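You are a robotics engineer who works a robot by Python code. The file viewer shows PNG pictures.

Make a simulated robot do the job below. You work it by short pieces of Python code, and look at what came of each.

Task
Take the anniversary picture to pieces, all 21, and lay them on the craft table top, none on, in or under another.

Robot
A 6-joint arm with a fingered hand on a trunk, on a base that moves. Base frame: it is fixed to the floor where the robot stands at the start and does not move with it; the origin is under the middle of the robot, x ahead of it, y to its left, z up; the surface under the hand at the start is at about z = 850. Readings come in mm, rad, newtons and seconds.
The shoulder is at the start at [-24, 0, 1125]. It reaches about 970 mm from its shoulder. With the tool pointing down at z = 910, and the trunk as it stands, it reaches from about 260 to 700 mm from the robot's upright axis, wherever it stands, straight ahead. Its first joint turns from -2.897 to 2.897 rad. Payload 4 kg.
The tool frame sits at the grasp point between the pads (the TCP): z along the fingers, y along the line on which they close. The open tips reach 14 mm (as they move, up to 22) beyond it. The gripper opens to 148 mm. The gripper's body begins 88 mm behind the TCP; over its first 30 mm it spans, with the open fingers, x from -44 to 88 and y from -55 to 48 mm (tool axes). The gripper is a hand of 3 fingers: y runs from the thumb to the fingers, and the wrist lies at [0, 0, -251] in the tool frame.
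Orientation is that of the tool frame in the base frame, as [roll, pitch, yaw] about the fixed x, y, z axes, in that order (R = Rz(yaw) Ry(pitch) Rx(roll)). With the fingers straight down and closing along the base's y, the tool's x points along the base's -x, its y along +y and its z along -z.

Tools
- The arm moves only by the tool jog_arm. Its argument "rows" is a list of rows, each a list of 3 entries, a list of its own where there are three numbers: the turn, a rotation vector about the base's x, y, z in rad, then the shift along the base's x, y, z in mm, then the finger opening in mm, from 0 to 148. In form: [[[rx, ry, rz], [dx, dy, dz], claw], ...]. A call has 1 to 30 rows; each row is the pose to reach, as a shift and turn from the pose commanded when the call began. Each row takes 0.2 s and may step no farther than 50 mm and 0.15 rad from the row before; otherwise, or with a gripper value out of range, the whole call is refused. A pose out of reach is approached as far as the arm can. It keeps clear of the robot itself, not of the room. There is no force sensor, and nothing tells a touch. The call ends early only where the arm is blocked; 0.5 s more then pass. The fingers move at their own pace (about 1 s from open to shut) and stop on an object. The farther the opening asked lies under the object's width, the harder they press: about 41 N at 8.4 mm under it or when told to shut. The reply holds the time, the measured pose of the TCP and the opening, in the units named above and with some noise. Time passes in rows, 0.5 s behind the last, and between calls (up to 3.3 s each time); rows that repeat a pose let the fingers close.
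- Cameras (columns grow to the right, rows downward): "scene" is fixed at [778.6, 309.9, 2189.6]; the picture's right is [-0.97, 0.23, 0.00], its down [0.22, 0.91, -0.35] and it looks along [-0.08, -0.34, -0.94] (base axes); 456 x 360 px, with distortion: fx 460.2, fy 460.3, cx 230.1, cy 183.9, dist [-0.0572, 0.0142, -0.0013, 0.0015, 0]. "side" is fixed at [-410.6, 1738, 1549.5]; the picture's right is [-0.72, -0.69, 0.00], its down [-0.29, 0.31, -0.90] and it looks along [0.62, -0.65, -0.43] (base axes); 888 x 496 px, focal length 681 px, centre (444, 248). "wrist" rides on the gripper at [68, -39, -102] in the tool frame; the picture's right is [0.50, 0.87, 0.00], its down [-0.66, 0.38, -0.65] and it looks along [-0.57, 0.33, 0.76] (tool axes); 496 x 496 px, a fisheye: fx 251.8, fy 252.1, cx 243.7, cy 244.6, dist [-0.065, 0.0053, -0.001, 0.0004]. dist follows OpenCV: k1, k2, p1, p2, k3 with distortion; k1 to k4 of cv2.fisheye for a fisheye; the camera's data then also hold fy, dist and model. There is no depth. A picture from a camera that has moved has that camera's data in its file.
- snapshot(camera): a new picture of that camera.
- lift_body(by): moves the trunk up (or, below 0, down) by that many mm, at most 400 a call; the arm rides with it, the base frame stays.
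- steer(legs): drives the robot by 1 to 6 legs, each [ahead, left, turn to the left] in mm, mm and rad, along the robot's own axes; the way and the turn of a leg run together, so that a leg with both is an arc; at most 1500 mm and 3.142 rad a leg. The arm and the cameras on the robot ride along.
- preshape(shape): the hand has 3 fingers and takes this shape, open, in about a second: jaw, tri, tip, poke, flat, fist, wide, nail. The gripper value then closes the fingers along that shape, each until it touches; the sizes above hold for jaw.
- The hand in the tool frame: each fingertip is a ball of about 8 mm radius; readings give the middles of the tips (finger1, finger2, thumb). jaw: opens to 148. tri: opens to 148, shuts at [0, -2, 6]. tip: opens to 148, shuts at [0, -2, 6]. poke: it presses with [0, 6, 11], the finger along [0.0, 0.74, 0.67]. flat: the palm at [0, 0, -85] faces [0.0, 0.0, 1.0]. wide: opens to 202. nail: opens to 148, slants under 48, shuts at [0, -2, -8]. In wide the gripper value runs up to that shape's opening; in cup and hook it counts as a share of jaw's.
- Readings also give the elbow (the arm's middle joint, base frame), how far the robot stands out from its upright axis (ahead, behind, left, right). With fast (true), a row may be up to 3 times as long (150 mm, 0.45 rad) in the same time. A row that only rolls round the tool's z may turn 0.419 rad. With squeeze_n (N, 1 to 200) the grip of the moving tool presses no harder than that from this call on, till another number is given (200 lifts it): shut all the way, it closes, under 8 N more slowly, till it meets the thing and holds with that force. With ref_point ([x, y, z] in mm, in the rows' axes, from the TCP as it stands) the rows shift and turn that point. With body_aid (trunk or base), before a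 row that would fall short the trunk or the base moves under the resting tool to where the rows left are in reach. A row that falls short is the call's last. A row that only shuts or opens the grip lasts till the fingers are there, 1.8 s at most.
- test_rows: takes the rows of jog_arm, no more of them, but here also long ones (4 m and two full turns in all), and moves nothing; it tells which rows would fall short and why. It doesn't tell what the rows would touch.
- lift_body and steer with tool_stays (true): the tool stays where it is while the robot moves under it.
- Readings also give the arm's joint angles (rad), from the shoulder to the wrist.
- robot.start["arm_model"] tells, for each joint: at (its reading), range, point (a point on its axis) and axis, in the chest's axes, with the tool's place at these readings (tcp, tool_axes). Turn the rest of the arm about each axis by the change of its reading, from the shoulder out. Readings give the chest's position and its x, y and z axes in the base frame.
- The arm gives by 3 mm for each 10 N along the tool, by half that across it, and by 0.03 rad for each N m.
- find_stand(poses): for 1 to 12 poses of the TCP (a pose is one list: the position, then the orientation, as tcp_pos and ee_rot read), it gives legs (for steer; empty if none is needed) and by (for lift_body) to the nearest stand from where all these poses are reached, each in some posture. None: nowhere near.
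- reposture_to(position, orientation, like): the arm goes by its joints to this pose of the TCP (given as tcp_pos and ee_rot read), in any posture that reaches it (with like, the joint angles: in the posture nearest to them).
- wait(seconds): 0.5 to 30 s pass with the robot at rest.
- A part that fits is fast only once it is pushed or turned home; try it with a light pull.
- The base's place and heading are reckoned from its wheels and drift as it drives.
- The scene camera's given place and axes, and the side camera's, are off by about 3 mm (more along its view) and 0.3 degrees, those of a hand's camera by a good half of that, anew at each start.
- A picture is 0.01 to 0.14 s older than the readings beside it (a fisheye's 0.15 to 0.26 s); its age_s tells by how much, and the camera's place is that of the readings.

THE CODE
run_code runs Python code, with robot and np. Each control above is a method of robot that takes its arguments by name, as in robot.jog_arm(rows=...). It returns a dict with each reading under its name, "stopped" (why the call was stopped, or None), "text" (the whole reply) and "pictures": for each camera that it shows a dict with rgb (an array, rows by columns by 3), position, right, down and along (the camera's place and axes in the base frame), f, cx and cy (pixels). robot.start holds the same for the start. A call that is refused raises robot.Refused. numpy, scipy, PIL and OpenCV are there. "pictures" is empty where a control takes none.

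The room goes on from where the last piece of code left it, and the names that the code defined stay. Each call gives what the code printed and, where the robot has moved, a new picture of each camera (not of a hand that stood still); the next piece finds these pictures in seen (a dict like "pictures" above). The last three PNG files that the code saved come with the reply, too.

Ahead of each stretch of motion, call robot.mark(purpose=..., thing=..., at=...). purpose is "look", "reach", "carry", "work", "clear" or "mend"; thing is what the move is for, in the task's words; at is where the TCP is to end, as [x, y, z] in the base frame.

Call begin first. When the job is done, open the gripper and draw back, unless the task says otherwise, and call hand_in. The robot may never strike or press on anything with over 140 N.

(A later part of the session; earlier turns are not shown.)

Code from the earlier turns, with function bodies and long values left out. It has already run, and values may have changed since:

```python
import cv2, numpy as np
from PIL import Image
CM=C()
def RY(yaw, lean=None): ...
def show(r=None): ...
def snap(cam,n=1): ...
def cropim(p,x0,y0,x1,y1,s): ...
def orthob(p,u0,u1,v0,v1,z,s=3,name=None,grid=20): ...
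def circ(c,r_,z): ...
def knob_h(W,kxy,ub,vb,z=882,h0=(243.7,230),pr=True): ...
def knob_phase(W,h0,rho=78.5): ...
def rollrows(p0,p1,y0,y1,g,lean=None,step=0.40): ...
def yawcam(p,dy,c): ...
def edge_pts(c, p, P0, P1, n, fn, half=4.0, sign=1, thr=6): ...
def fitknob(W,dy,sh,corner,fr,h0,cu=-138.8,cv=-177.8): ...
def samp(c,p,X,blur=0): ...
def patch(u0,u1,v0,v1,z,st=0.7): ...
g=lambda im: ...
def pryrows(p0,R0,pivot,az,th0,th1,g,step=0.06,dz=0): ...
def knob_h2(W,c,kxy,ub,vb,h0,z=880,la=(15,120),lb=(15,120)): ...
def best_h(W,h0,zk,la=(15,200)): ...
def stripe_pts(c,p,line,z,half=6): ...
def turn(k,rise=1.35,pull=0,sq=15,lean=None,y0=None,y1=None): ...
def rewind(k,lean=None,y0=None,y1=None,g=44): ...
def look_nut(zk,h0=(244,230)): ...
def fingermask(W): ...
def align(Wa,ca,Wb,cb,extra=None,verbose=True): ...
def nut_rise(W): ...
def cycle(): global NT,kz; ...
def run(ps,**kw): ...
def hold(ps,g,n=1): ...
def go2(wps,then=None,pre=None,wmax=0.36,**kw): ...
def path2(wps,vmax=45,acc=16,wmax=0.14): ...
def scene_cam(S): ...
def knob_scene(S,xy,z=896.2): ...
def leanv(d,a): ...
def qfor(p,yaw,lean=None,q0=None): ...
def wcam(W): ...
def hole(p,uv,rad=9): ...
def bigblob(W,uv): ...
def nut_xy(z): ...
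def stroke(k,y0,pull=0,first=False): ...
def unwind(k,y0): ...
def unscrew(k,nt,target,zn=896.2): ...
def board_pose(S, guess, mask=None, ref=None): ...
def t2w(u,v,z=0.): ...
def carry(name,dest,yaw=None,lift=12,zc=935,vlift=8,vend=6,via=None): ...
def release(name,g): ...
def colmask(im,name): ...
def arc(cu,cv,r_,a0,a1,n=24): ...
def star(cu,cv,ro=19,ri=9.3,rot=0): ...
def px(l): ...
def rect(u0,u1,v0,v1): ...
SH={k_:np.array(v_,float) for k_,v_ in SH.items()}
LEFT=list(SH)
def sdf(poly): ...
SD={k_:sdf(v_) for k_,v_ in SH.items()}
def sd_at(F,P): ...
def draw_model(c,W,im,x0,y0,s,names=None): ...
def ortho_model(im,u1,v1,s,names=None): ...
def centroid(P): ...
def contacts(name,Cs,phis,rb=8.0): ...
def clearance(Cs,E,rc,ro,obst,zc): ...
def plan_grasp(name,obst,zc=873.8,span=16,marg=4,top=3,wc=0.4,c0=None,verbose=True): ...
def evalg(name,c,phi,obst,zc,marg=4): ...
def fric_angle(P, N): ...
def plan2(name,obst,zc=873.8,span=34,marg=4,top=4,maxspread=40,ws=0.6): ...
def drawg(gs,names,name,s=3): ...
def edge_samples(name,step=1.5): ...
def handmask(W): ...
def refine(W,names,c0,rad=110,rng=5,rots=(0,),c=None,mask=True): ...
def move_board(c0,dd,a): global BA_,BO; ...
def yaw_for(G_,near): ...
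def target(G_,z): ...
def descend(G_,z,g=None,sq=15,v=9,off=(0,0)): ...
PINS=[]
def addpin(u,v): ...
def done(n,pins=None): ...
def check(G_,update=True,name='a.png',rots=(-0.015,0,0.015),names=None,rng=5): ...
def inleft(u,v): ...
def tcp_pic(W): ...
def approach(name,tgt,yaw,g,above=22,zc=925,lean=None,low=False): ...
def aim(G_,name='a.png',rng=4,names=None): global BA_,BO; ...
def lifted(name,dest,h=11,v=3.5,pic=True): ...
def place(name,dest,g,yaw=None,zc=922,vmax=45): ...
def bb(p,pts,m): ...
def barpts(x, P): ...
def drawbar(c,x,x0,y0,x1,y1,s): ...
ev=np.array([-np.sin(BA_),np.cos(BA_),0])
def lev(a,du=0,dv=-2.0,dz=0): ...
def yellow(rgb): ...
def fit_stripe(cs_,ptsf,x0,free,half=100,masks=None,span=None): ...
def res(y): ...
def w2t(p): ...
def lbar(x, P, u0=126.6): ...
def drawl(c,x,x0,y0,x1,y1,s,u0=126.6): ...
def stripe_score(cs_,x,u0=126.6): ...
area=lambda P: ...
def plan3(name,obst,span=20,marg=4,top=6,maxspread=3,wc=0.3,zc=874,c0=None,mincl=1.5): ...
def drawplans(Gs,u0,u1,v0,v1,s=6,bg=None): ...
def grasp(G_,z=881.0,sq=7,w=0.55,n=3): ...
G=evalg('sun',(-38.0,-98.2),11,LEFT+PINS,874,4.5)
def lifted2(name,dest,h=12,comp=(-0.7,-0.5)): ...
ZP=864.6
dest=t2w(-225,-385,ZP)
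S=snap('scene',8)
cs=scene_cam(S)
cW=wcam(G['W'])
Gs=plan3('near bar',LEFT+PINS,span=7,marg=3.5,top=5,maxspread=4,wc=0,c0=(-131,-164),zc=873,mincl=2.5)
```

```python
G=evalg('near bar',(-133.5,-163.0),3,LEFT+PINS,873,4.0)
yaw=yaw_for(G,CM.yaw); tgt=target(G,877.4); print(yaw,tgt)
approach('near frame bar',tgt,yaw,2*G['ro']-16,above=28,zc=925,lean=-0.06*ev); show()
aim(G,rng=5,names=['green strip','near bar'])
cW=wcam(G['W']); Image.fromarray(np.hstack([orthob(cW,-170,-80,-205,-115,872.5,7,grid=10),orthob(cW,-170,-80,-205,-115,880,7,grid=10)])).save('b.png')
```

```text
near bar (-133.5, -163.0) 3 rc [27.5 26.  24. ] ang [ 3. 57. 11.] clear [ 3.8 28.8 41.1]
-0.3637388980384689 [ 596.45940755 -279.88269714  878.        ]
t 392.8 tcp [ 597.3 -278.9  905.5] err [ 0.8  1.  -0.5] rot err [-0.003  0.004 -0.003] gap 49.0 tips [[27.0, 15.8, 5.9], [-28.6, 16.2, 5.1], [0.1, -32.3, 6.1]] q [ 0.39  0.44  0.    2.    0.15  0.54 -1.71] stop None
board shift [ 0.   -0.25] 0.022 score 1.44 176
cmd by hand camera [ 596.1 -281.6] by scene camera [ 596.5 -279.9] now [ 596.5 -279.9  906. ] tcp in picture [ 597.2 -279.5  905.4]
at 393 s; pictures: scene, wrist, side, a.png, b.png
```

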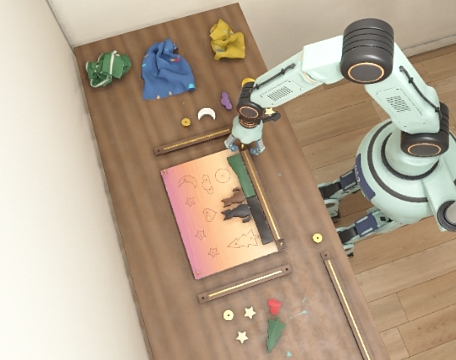

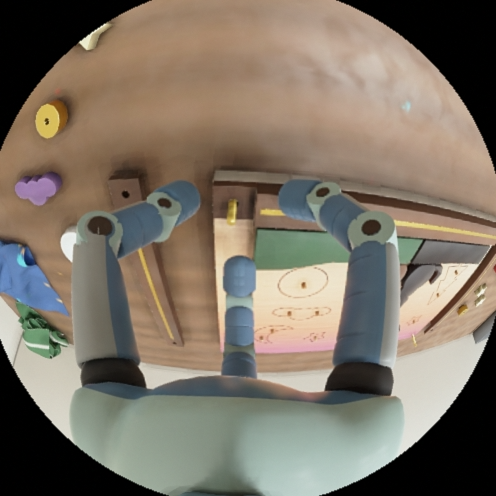

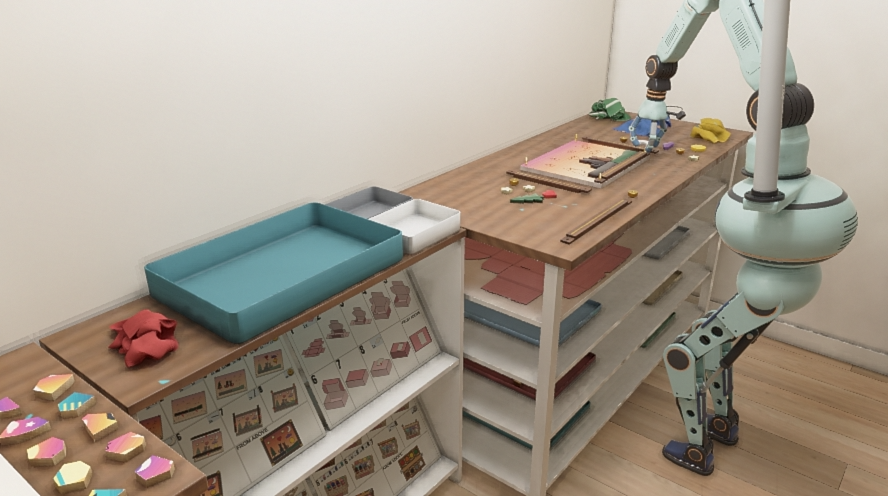

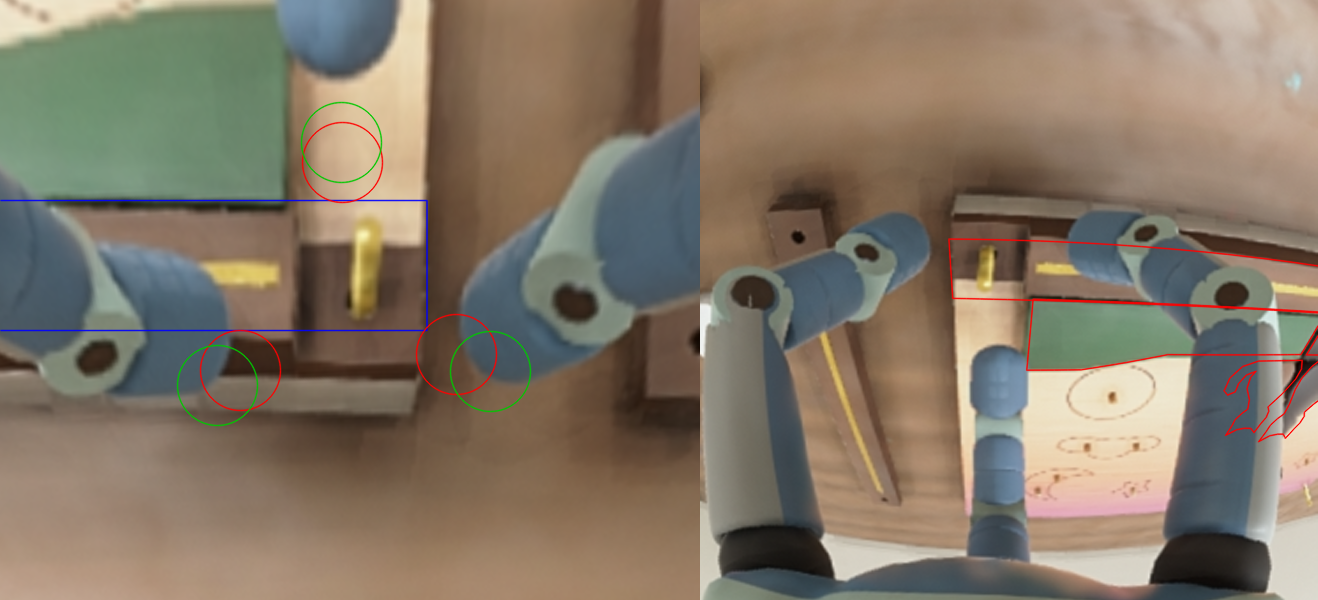

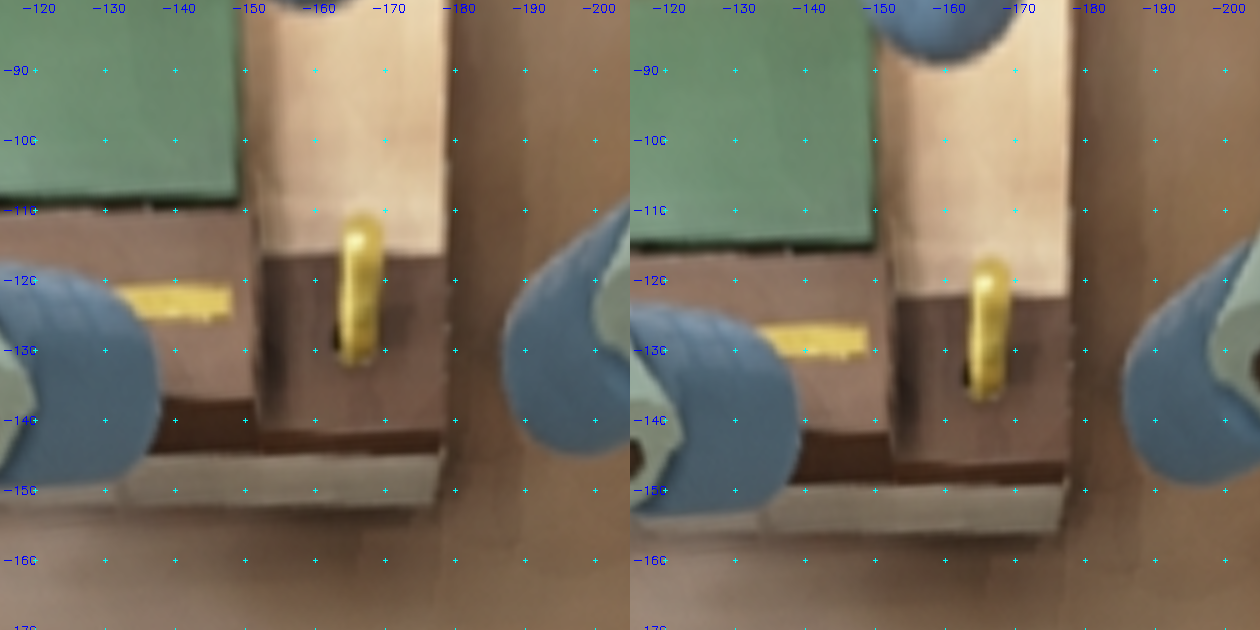

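```python
t=np.array([595.8,-280.9,877.0])
ps=hold(path2([dict(p=t+[0,0,16],v=12,b=8),dict(p=t,v=7)]),0,4)
r=run(ps,squeeze_n=8); show()
W=snap('wrist',2); Image.fromarray(cropim(W,130,120,360,320,4)).save('a.png')
D0=snap('side',6); Image.fromarray(cropim(D0,580,120,680,195,10)).save('b.png')
```

```text
t 395.9 tcp [ 596.6 -283.3  878.3] err [ 0.8 -2.4  1.3] rot err [-0.002 -0.004 -0.002] gap 34.2 tips [[18.4, 8.0, 4.1], [-21.1, 13.2, 4.6], [0.4, -21.1, 4.5]] q [ 0.39  0.49  0.    2.    0.17  0.47 -1.74] stop None
at 396 s; pictures: scene, wrist, side, a.png, b.png
```

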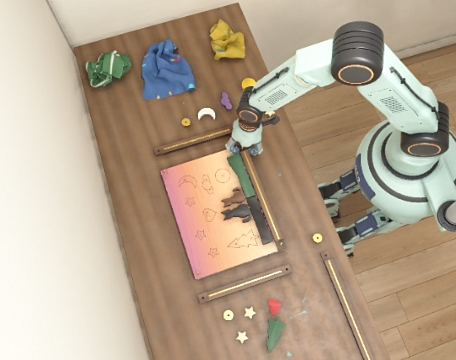

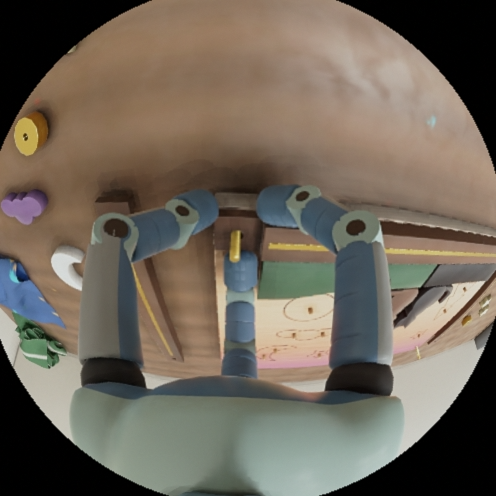

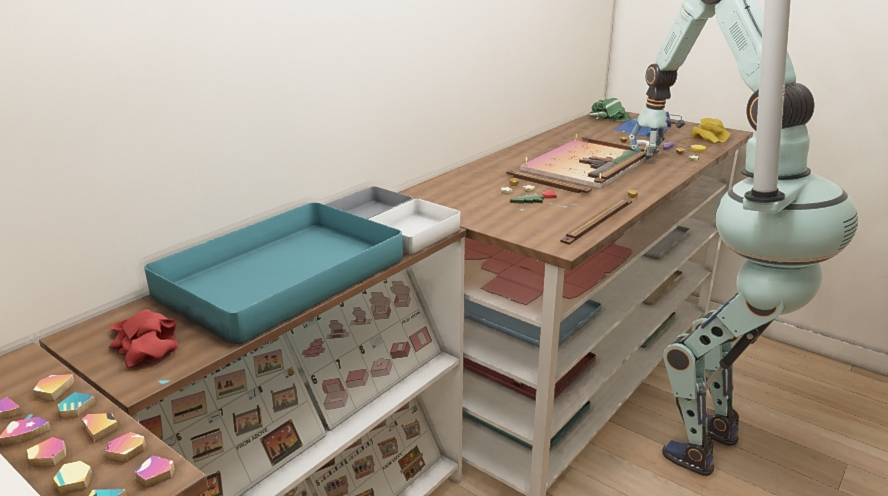

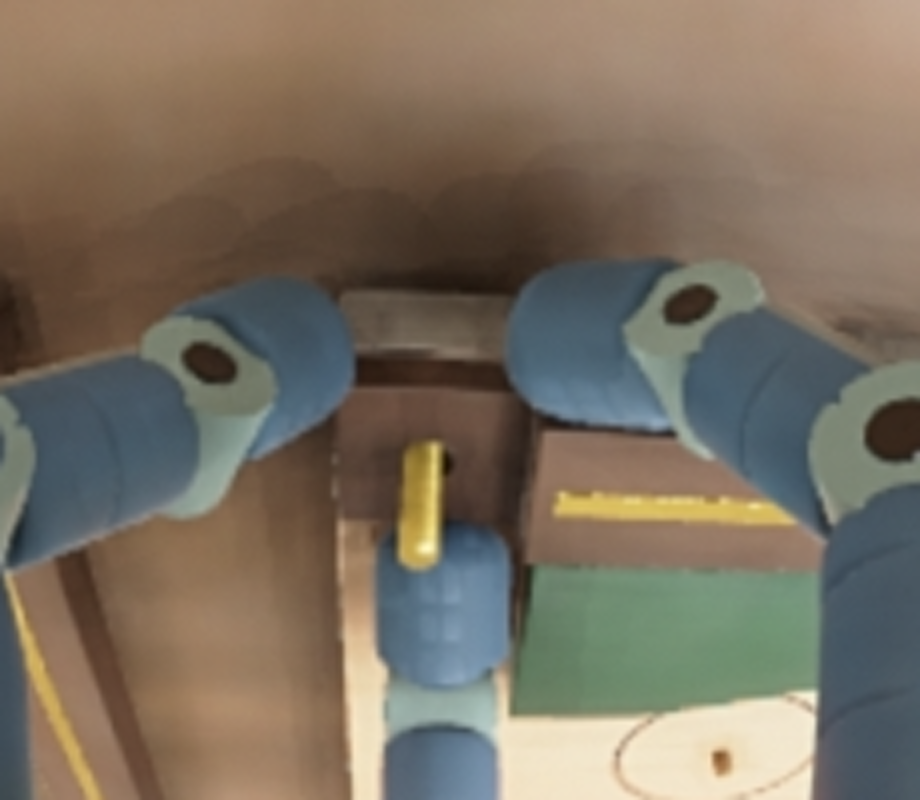

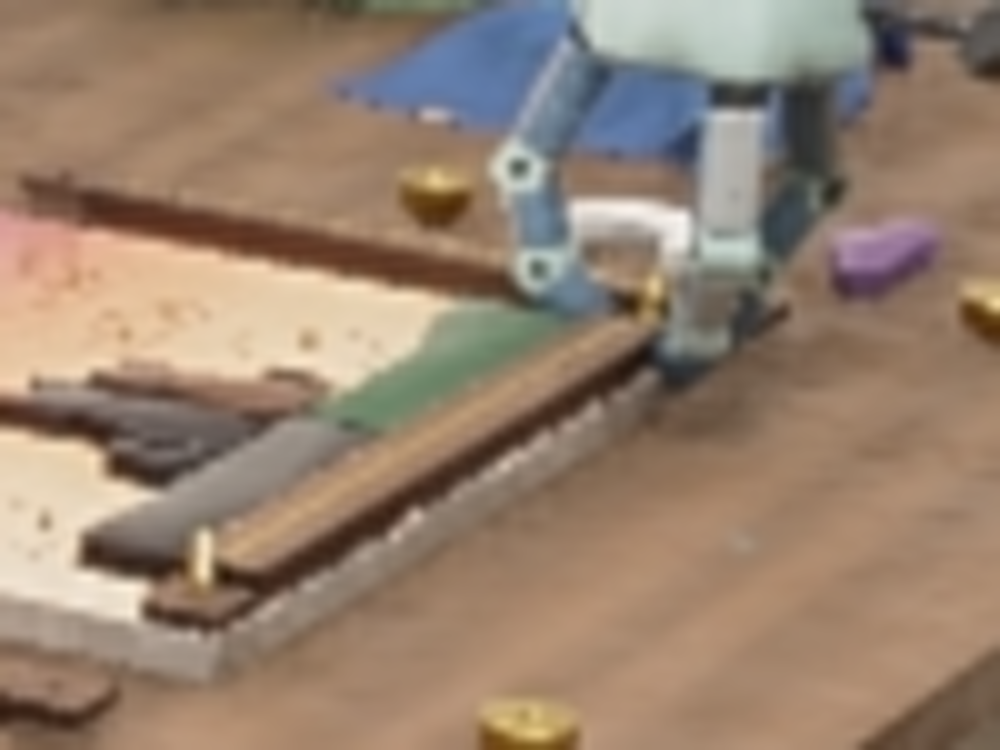

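```python
robot.mark(purpose='work',thing='near frame bar',at=[float(a) for a in CM.p+[0,0,31]])
Wa=W; p=CM.p.copy(); c=np.array([-0.5,-0.8,0])
ps=[(p+c*min(1,z/2.6)+[0,0,z],CM.R,CM.g,CM.yaw,CM.lean) for z in [1.2,2.6,4.2,6,8,10]]
r=run(ps); show(); W=snap('wrist',2)
Image.fromarray(np.hstack([cropim(Wa,150,140,330,310,4),cropim(W,150,140,330,310,4)])).save('a.png')
D=snap('side',6); Image.fromarray(cropim(D,580,120,680,195,10)).save('b.png')
```

```text
t 397.6 tcp [ 595.  -284.8  886.5] err [-0.3 -3.1 -0.5] rot err [-0.003  0.002 -0.003] gap 27.5 tips [[16.3, 6.0, 3.1], [-20.1, 8.9, 3.9], [0.2, -13.8, 3.3]] q [ 0.39  0.48  0.    2.    0.16  0.5  -1.73] stop None
at 398 s; pictures: scene, wrist, side, a.png, b.png
```

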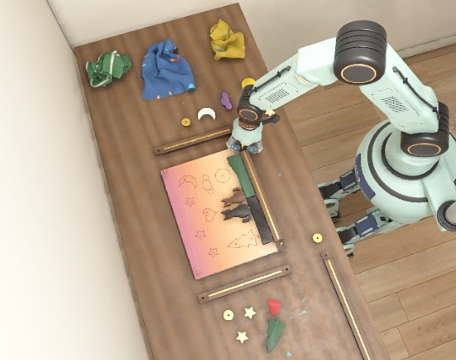

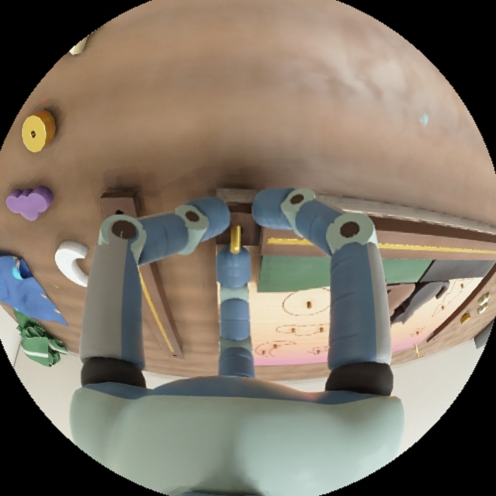

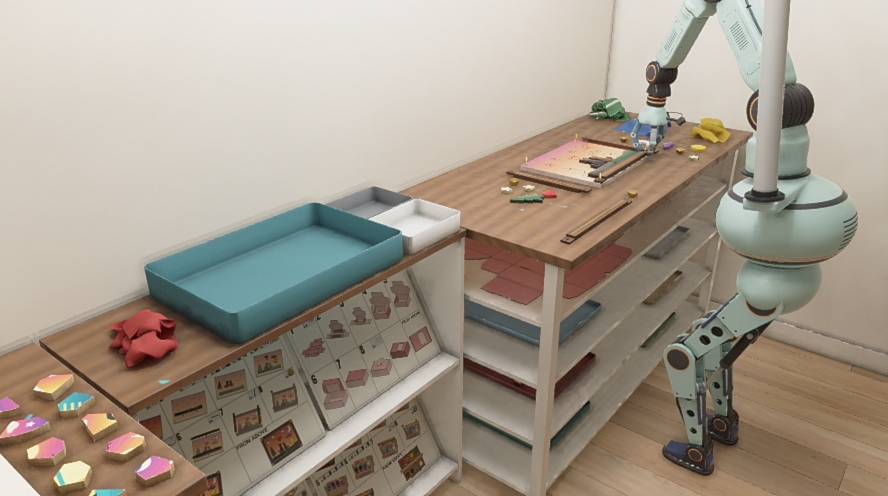

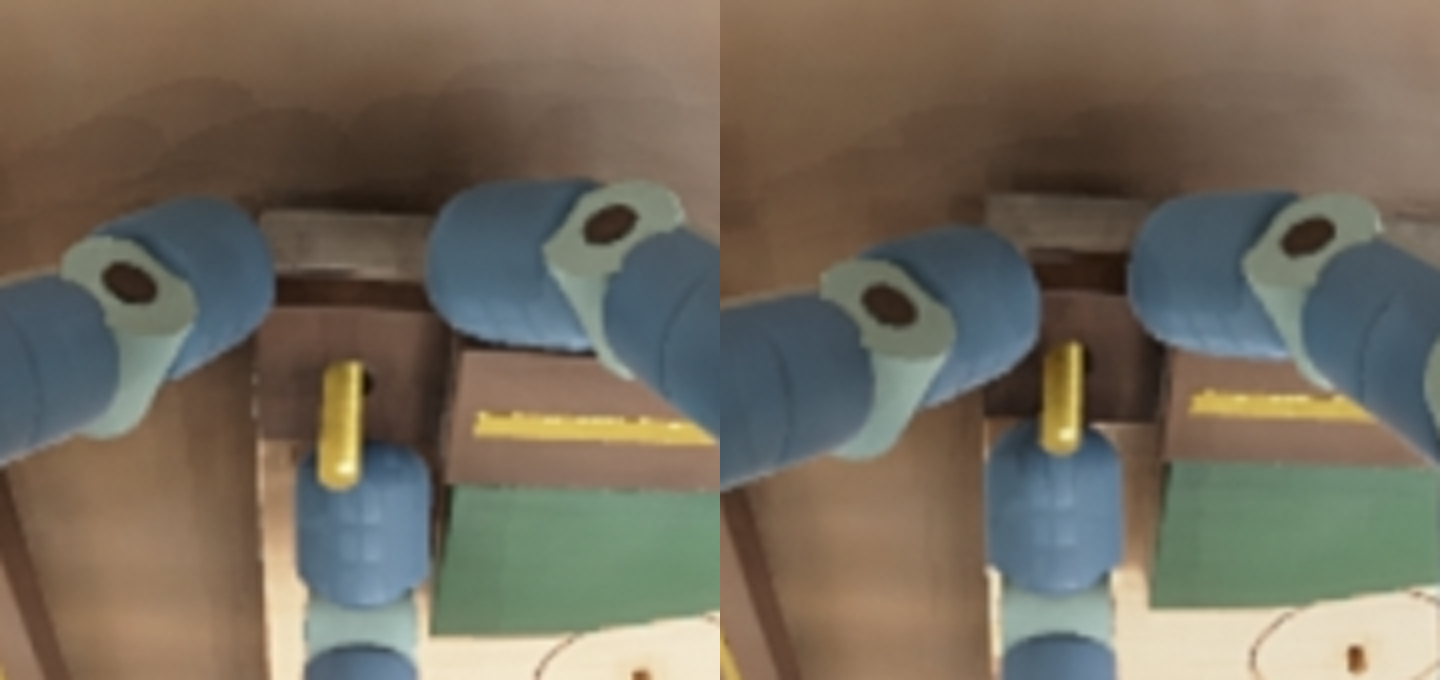

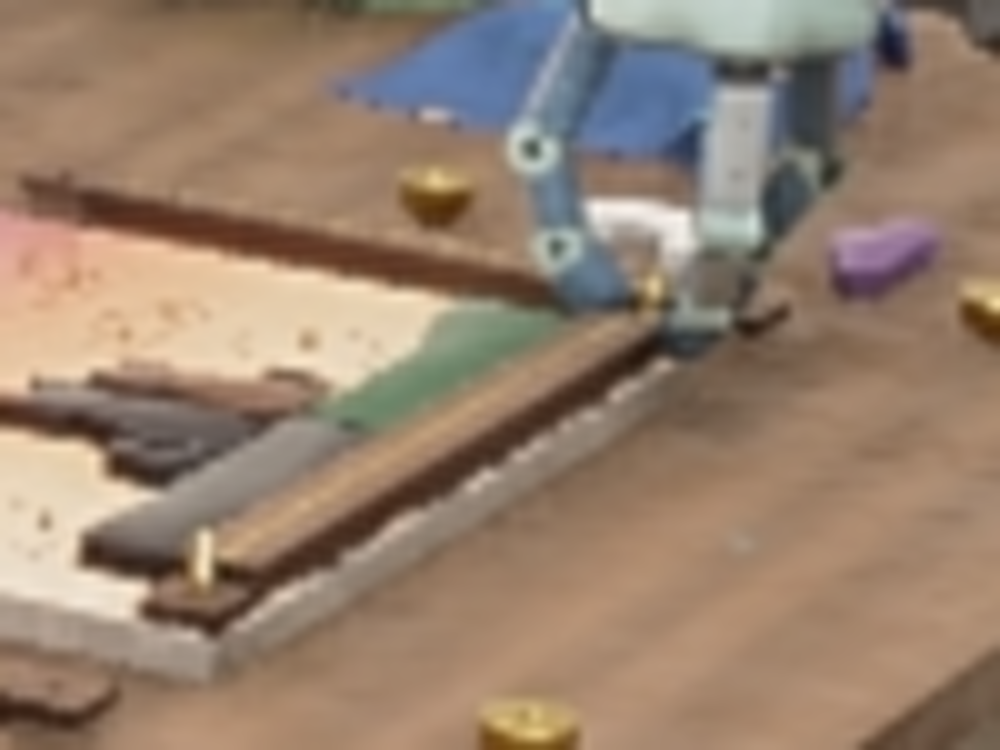

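```python
t=np.array([595.8,-280.4,877.0])
robot.mark(purpose='mend',thing='near frame bar',at=[float(a) for a in t])
p=CM.p.copy()
ps=[(p,CM.R,46,CM.yaw,CM.lean)]
run(ps+path2([dict(p=[t[0],t[1],921],g=60,lean=np.zeros(3),v=14)])[0:])
r=robot.preshape(shape='nail'); print(r['text'])
CM.g=148
print(r['fingertips'],r['finger_gap'])
W=snap('wrist',2); Image.fromarray(cropim(W,0,60,496,400,2.5)).save('a.png')
```

```text
clock: 400.4
tcp_pos: [595.7, -281.3, 920.5]
ee_rot: [-3.142, -0.002, 2.774]
finger_gap: 139.2
shape: nail
fingertips: [[69.5, 41.1, 6.1], [-69.8, 39.6, 5.9], [-0.4, -81.2, 6.5]]
joint angles: [0.382, 0.428, 0.0, 1.943, 0.082, 0.651, -1.646]
elbow: [379.7, -180.5, 1423.7]
trunk travel left (down, up): [-275.0, 42.0]
robot x, y, heading: [186.6, -110.8, 0.001]
stands out: [500.0, 278.0, 347.0, 260.0]
chest position: [132.8, -111.6, 1129.4]
chest axes: [[0.9912, 0.0026, -0.1322], [-0.0026, 1.0, 0.0], [0.1322, 0.0003, 0.9912]]
[[69.5, 41.1, 6.1], [-69.8, 39.6, 5.9], [-0.4, -81.2, 6.5]] 139.2
at 400 s; pictures: scene, wrist, side, a.png
```

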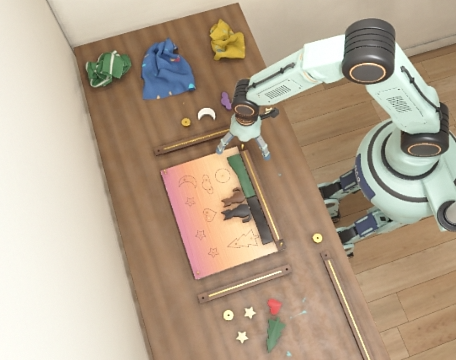

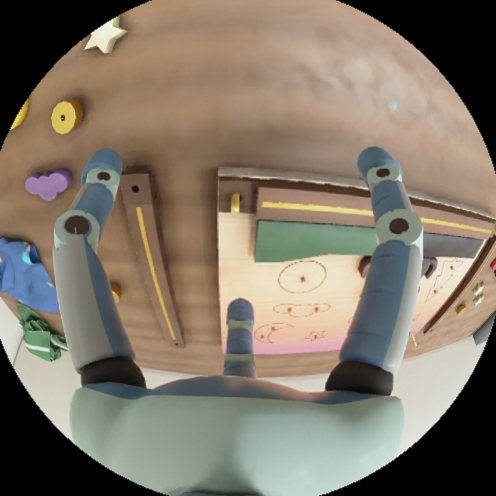

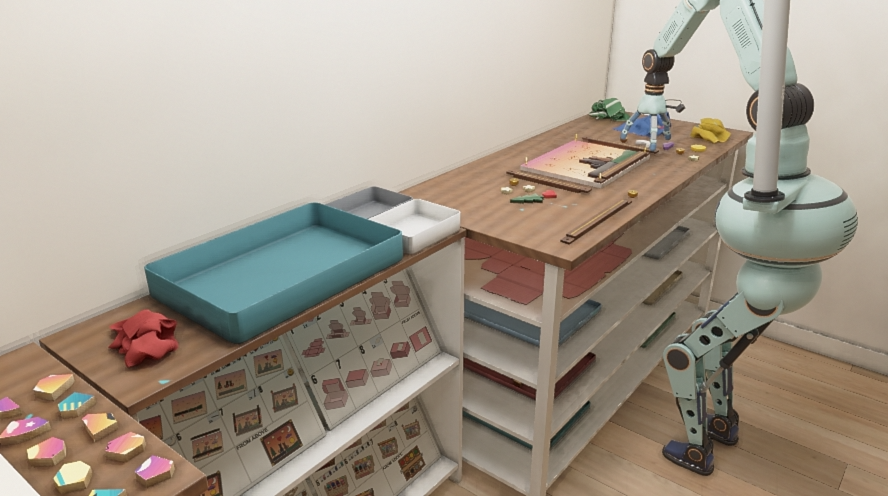

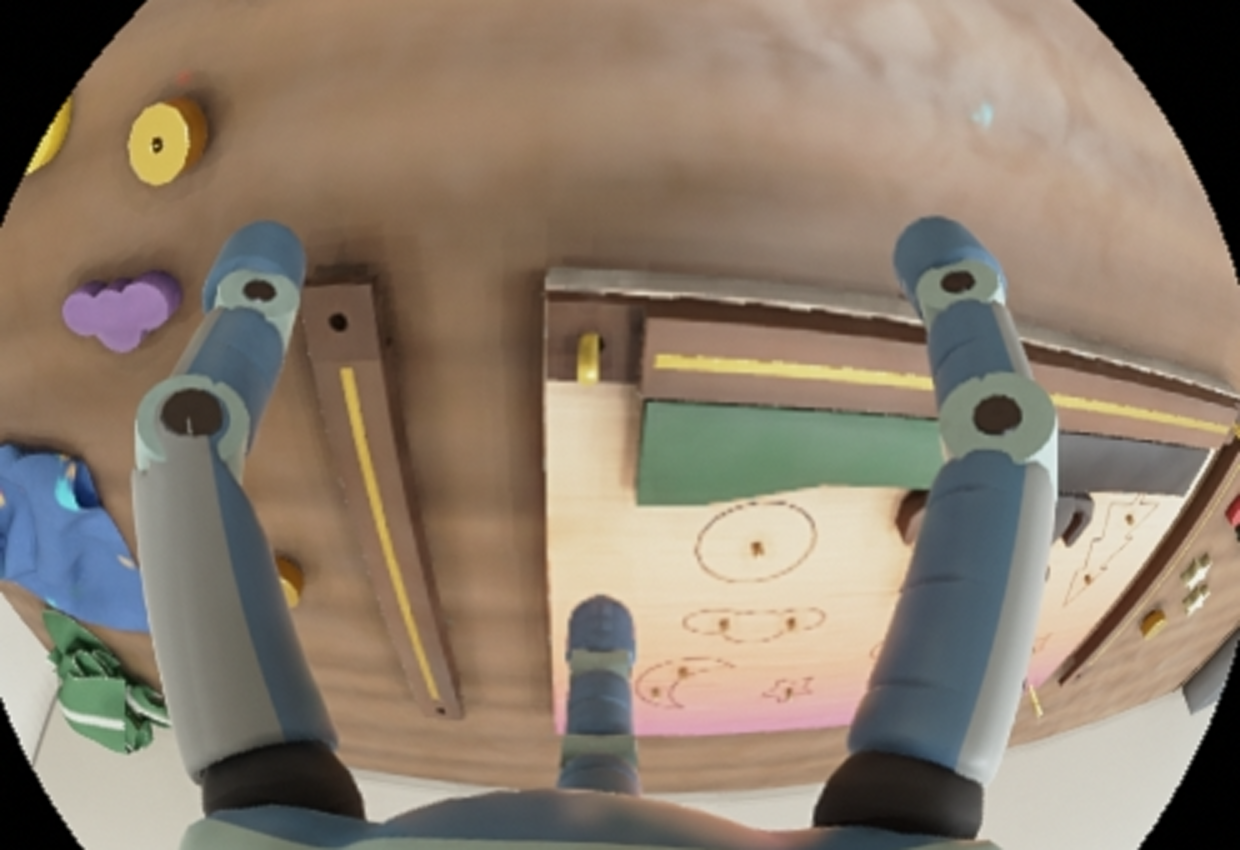

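```python
p=CM.p.copy()
ps=[(np.r_[p[:2],z],CM.R,g,CM.yaw,CM.lean) for z,g in ((921,110),(920,75),(917,50),(913,45),(910,45))]
r=run(ps); show()
W=snap('wrist',3); Image.fromarray(cropim(W,110,140,390,330,4.5)).save('a.png')
D=snap('side',10); Image.fromarray(cropim(D,620,105,690,165,14)).save('b.png')
S=snap('scene',8); Image.fromarray(cropim(S,215,115,285,175,14)).save('c.png')
```

```text
t 402.8 tcp [ 596.1 -280.5  909.5] err [ 0.3 -0.1 -0.5] rot err [ 0.001  0.002 -0.004] gap 53.5 tips [[26.8, 16.2, -7.8], [-26.9, 16.2, -8.2], [-0.3, -34.2, -4.7]] q [ 0.38  0.45  0.    1.95  0.08  0.62 -1.65] stop None
at 403 s; pictures: scene, wrist, side, a.png, b.png, c.png
```

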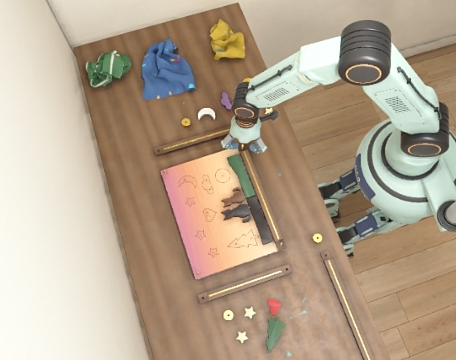

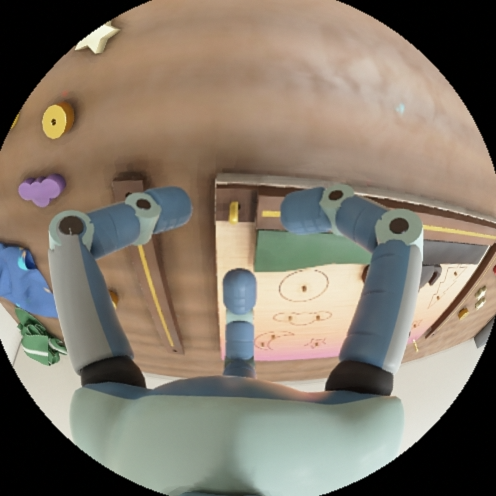

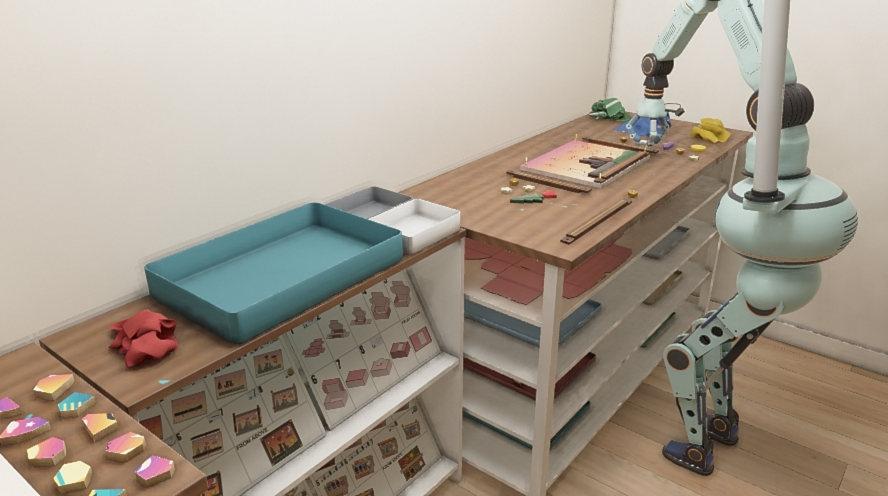

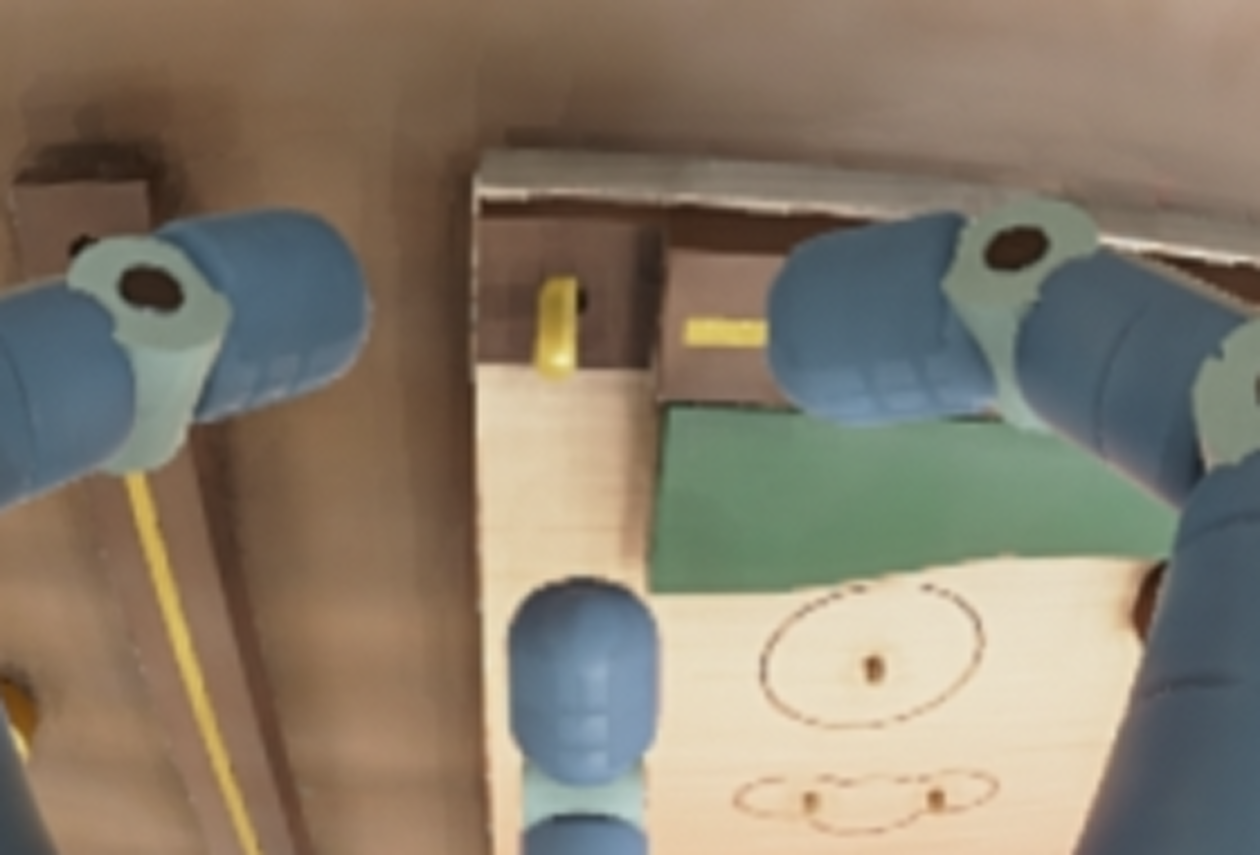

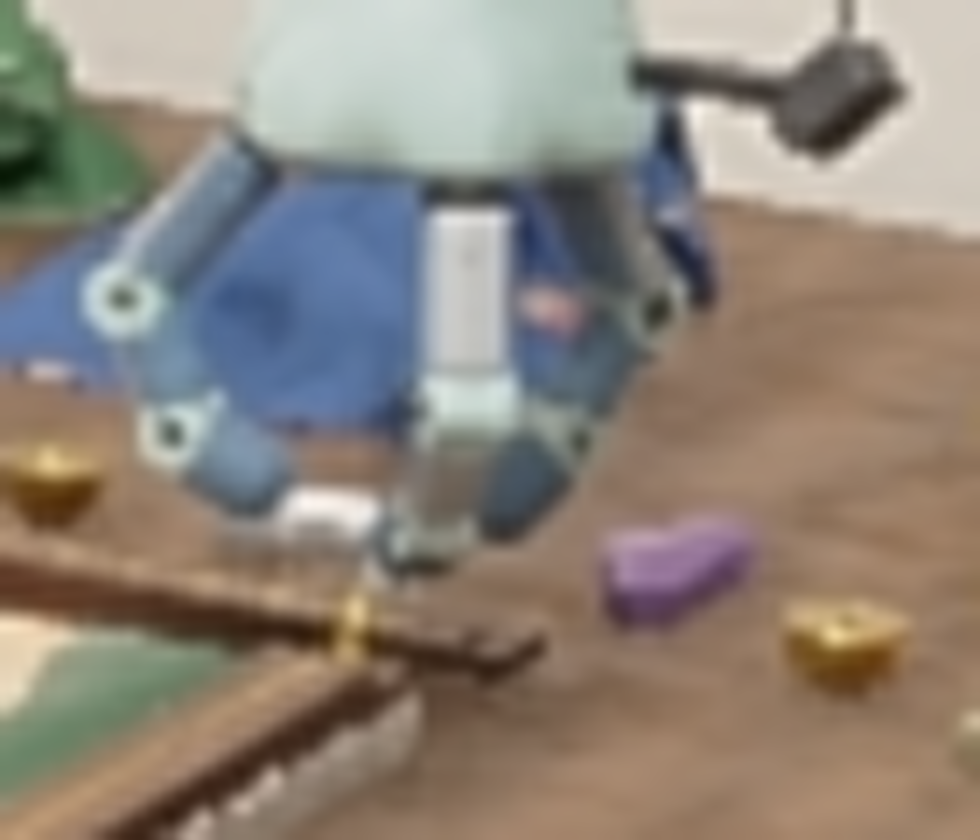

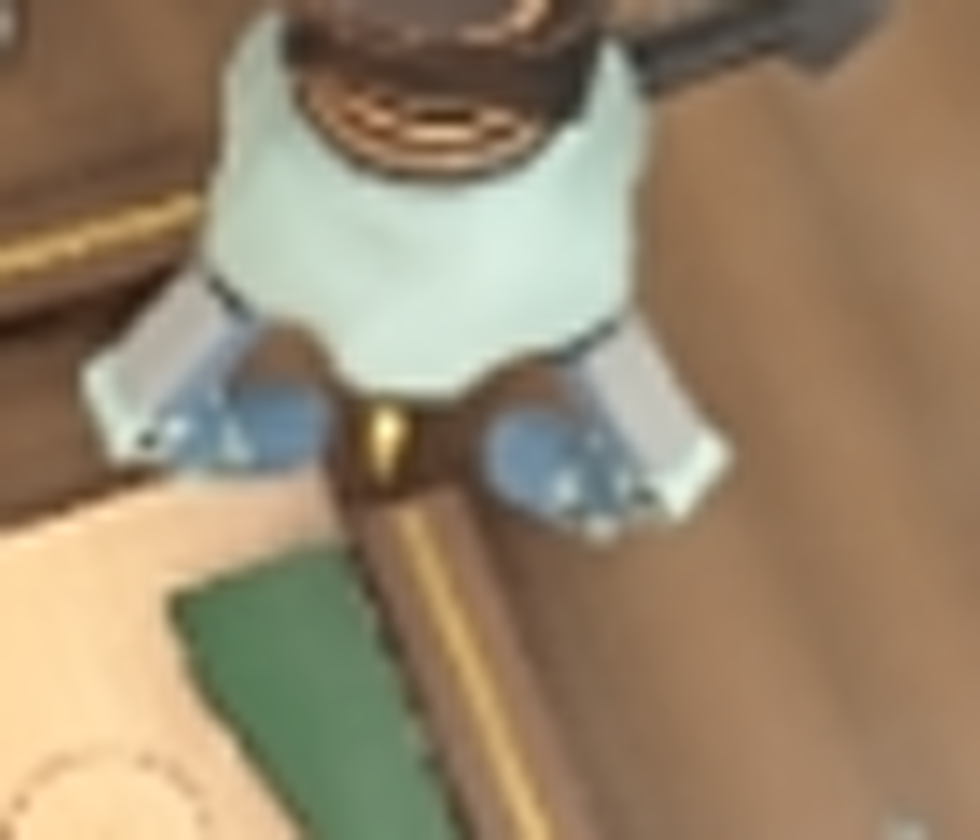

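```python
t=np.array([596.0,-280.4,866.5])
r=go2([dict(p=t+[0,0,14],v=14,b=6),dict(p=t,v=6)]); show()
W=snap('wrist',3); Image.fromarray(cropim(W,110,140,390,330,4.5)).save('a.png')
D=snap('side',10); Image.fromarray(cropim(D,615,115,685,175,14)).save('b.png')
```

```text
t 404.5 tcp [ 597.1 -281.4  866.5] err [ 1.1 -1.   0. ] rot err [ 0.    -0.    -0.004] gap 47.3 tips [[26.2, 15.0, -8.8], [-26.4, 15.2, -8.5], [0.3, -31.7, -8.4]] q [ 0.38  0.54  0.    1.95  0.1   0.53 -1.66] stop None
at 404 s; pictures: scene, wrist, side, a.png, b.png
```

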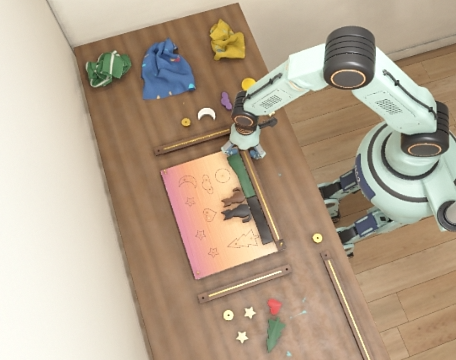

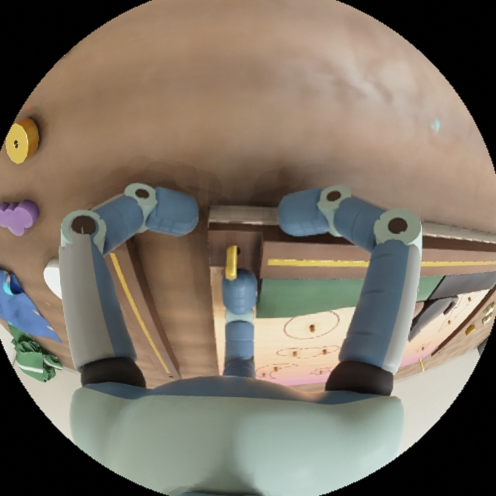

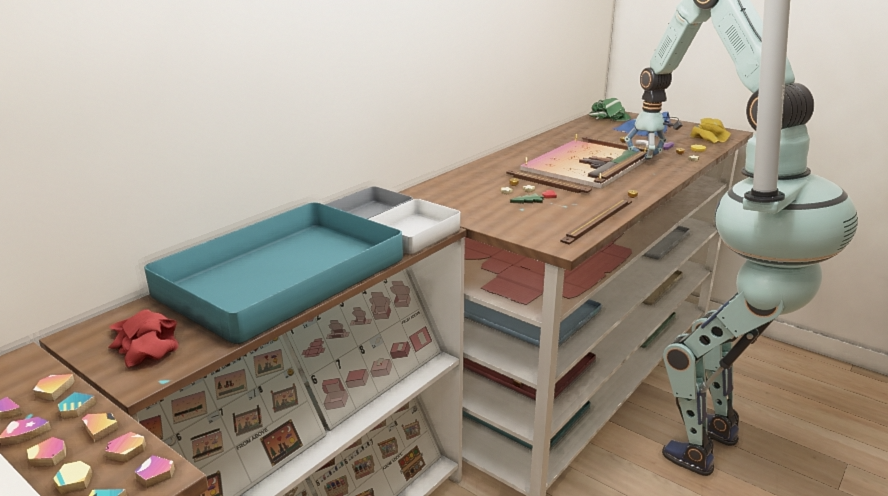

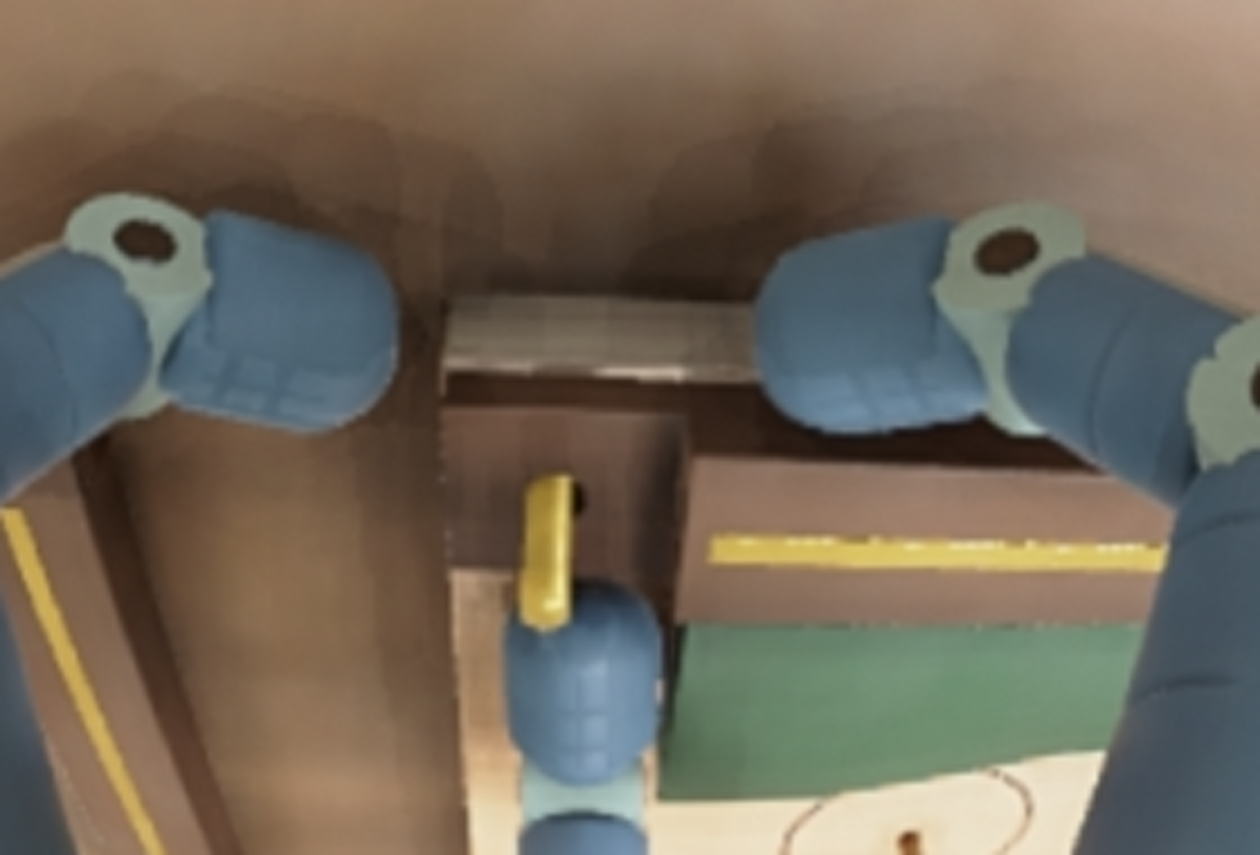

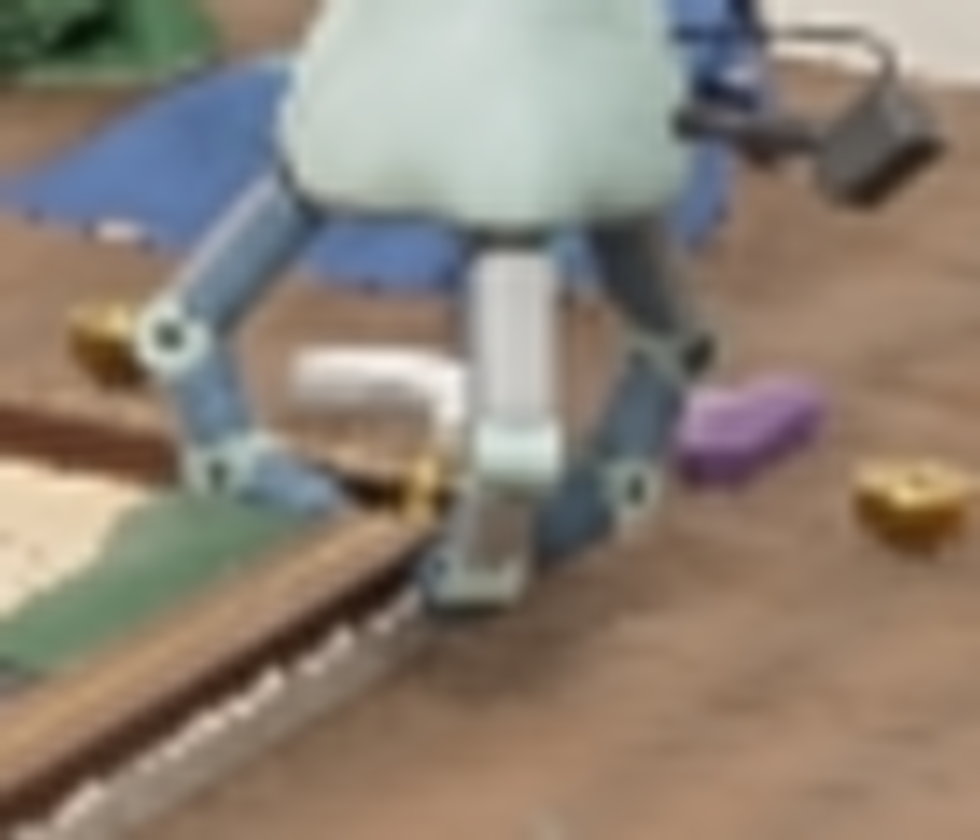

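```python
p=CM.p.copy(); l=-0.03*ev
ps=[(np.r_[p[:2]+[-0.3,0],z],RY(CM.yaw,l*f),45,CM.yaw,l*f) for z,f in ((864.3,0.6),(862.4,1))]
r=run(hold(ps,45)); show()
r=run(hold([(CM.p,CM.R,0,CM.yaw,CM.lean)],0,3),squeeze_n=5); show()
W=snap('wrist',3); Image.fromarray(cropim(W,110,140,390,330,4.5)).save('a.png')
D=snap('side',10); Image.fromarray(cropim(D,615,115,685,175,14)).save('b.png')
```

```text
t 405.2 tcp [ 597.5 -281.4  863.8] err [ 1.8 -1.   1.4] rot err [-0.003 -0.005 -0.005] gap 47.2 tips [[26.2, 15.0, -8.8], [-26.4, 15.2, -8.5], [0.3, -31.7, -8.4]] q [ 0.38  0.53  0.    1.98  0.14  0.48 -1.7 ] stop None
t 407.0 tcp [ 595.9 -281.   862.3] err [ 0.2 -0.6 -0.1] rot err [-0.001  0.    -0.004] gap 34.5 tips [[21.3, 10.3, -9.3], [-21.9, 13.8, -10.0], [-0.3, -23.4, -8.1]] q [ 0.38  0.54  0.    1.98  0.13  0.48 -1.7 ] stop None
at 407 s; pictures: scene, wrist, side, a.png, b.png
```

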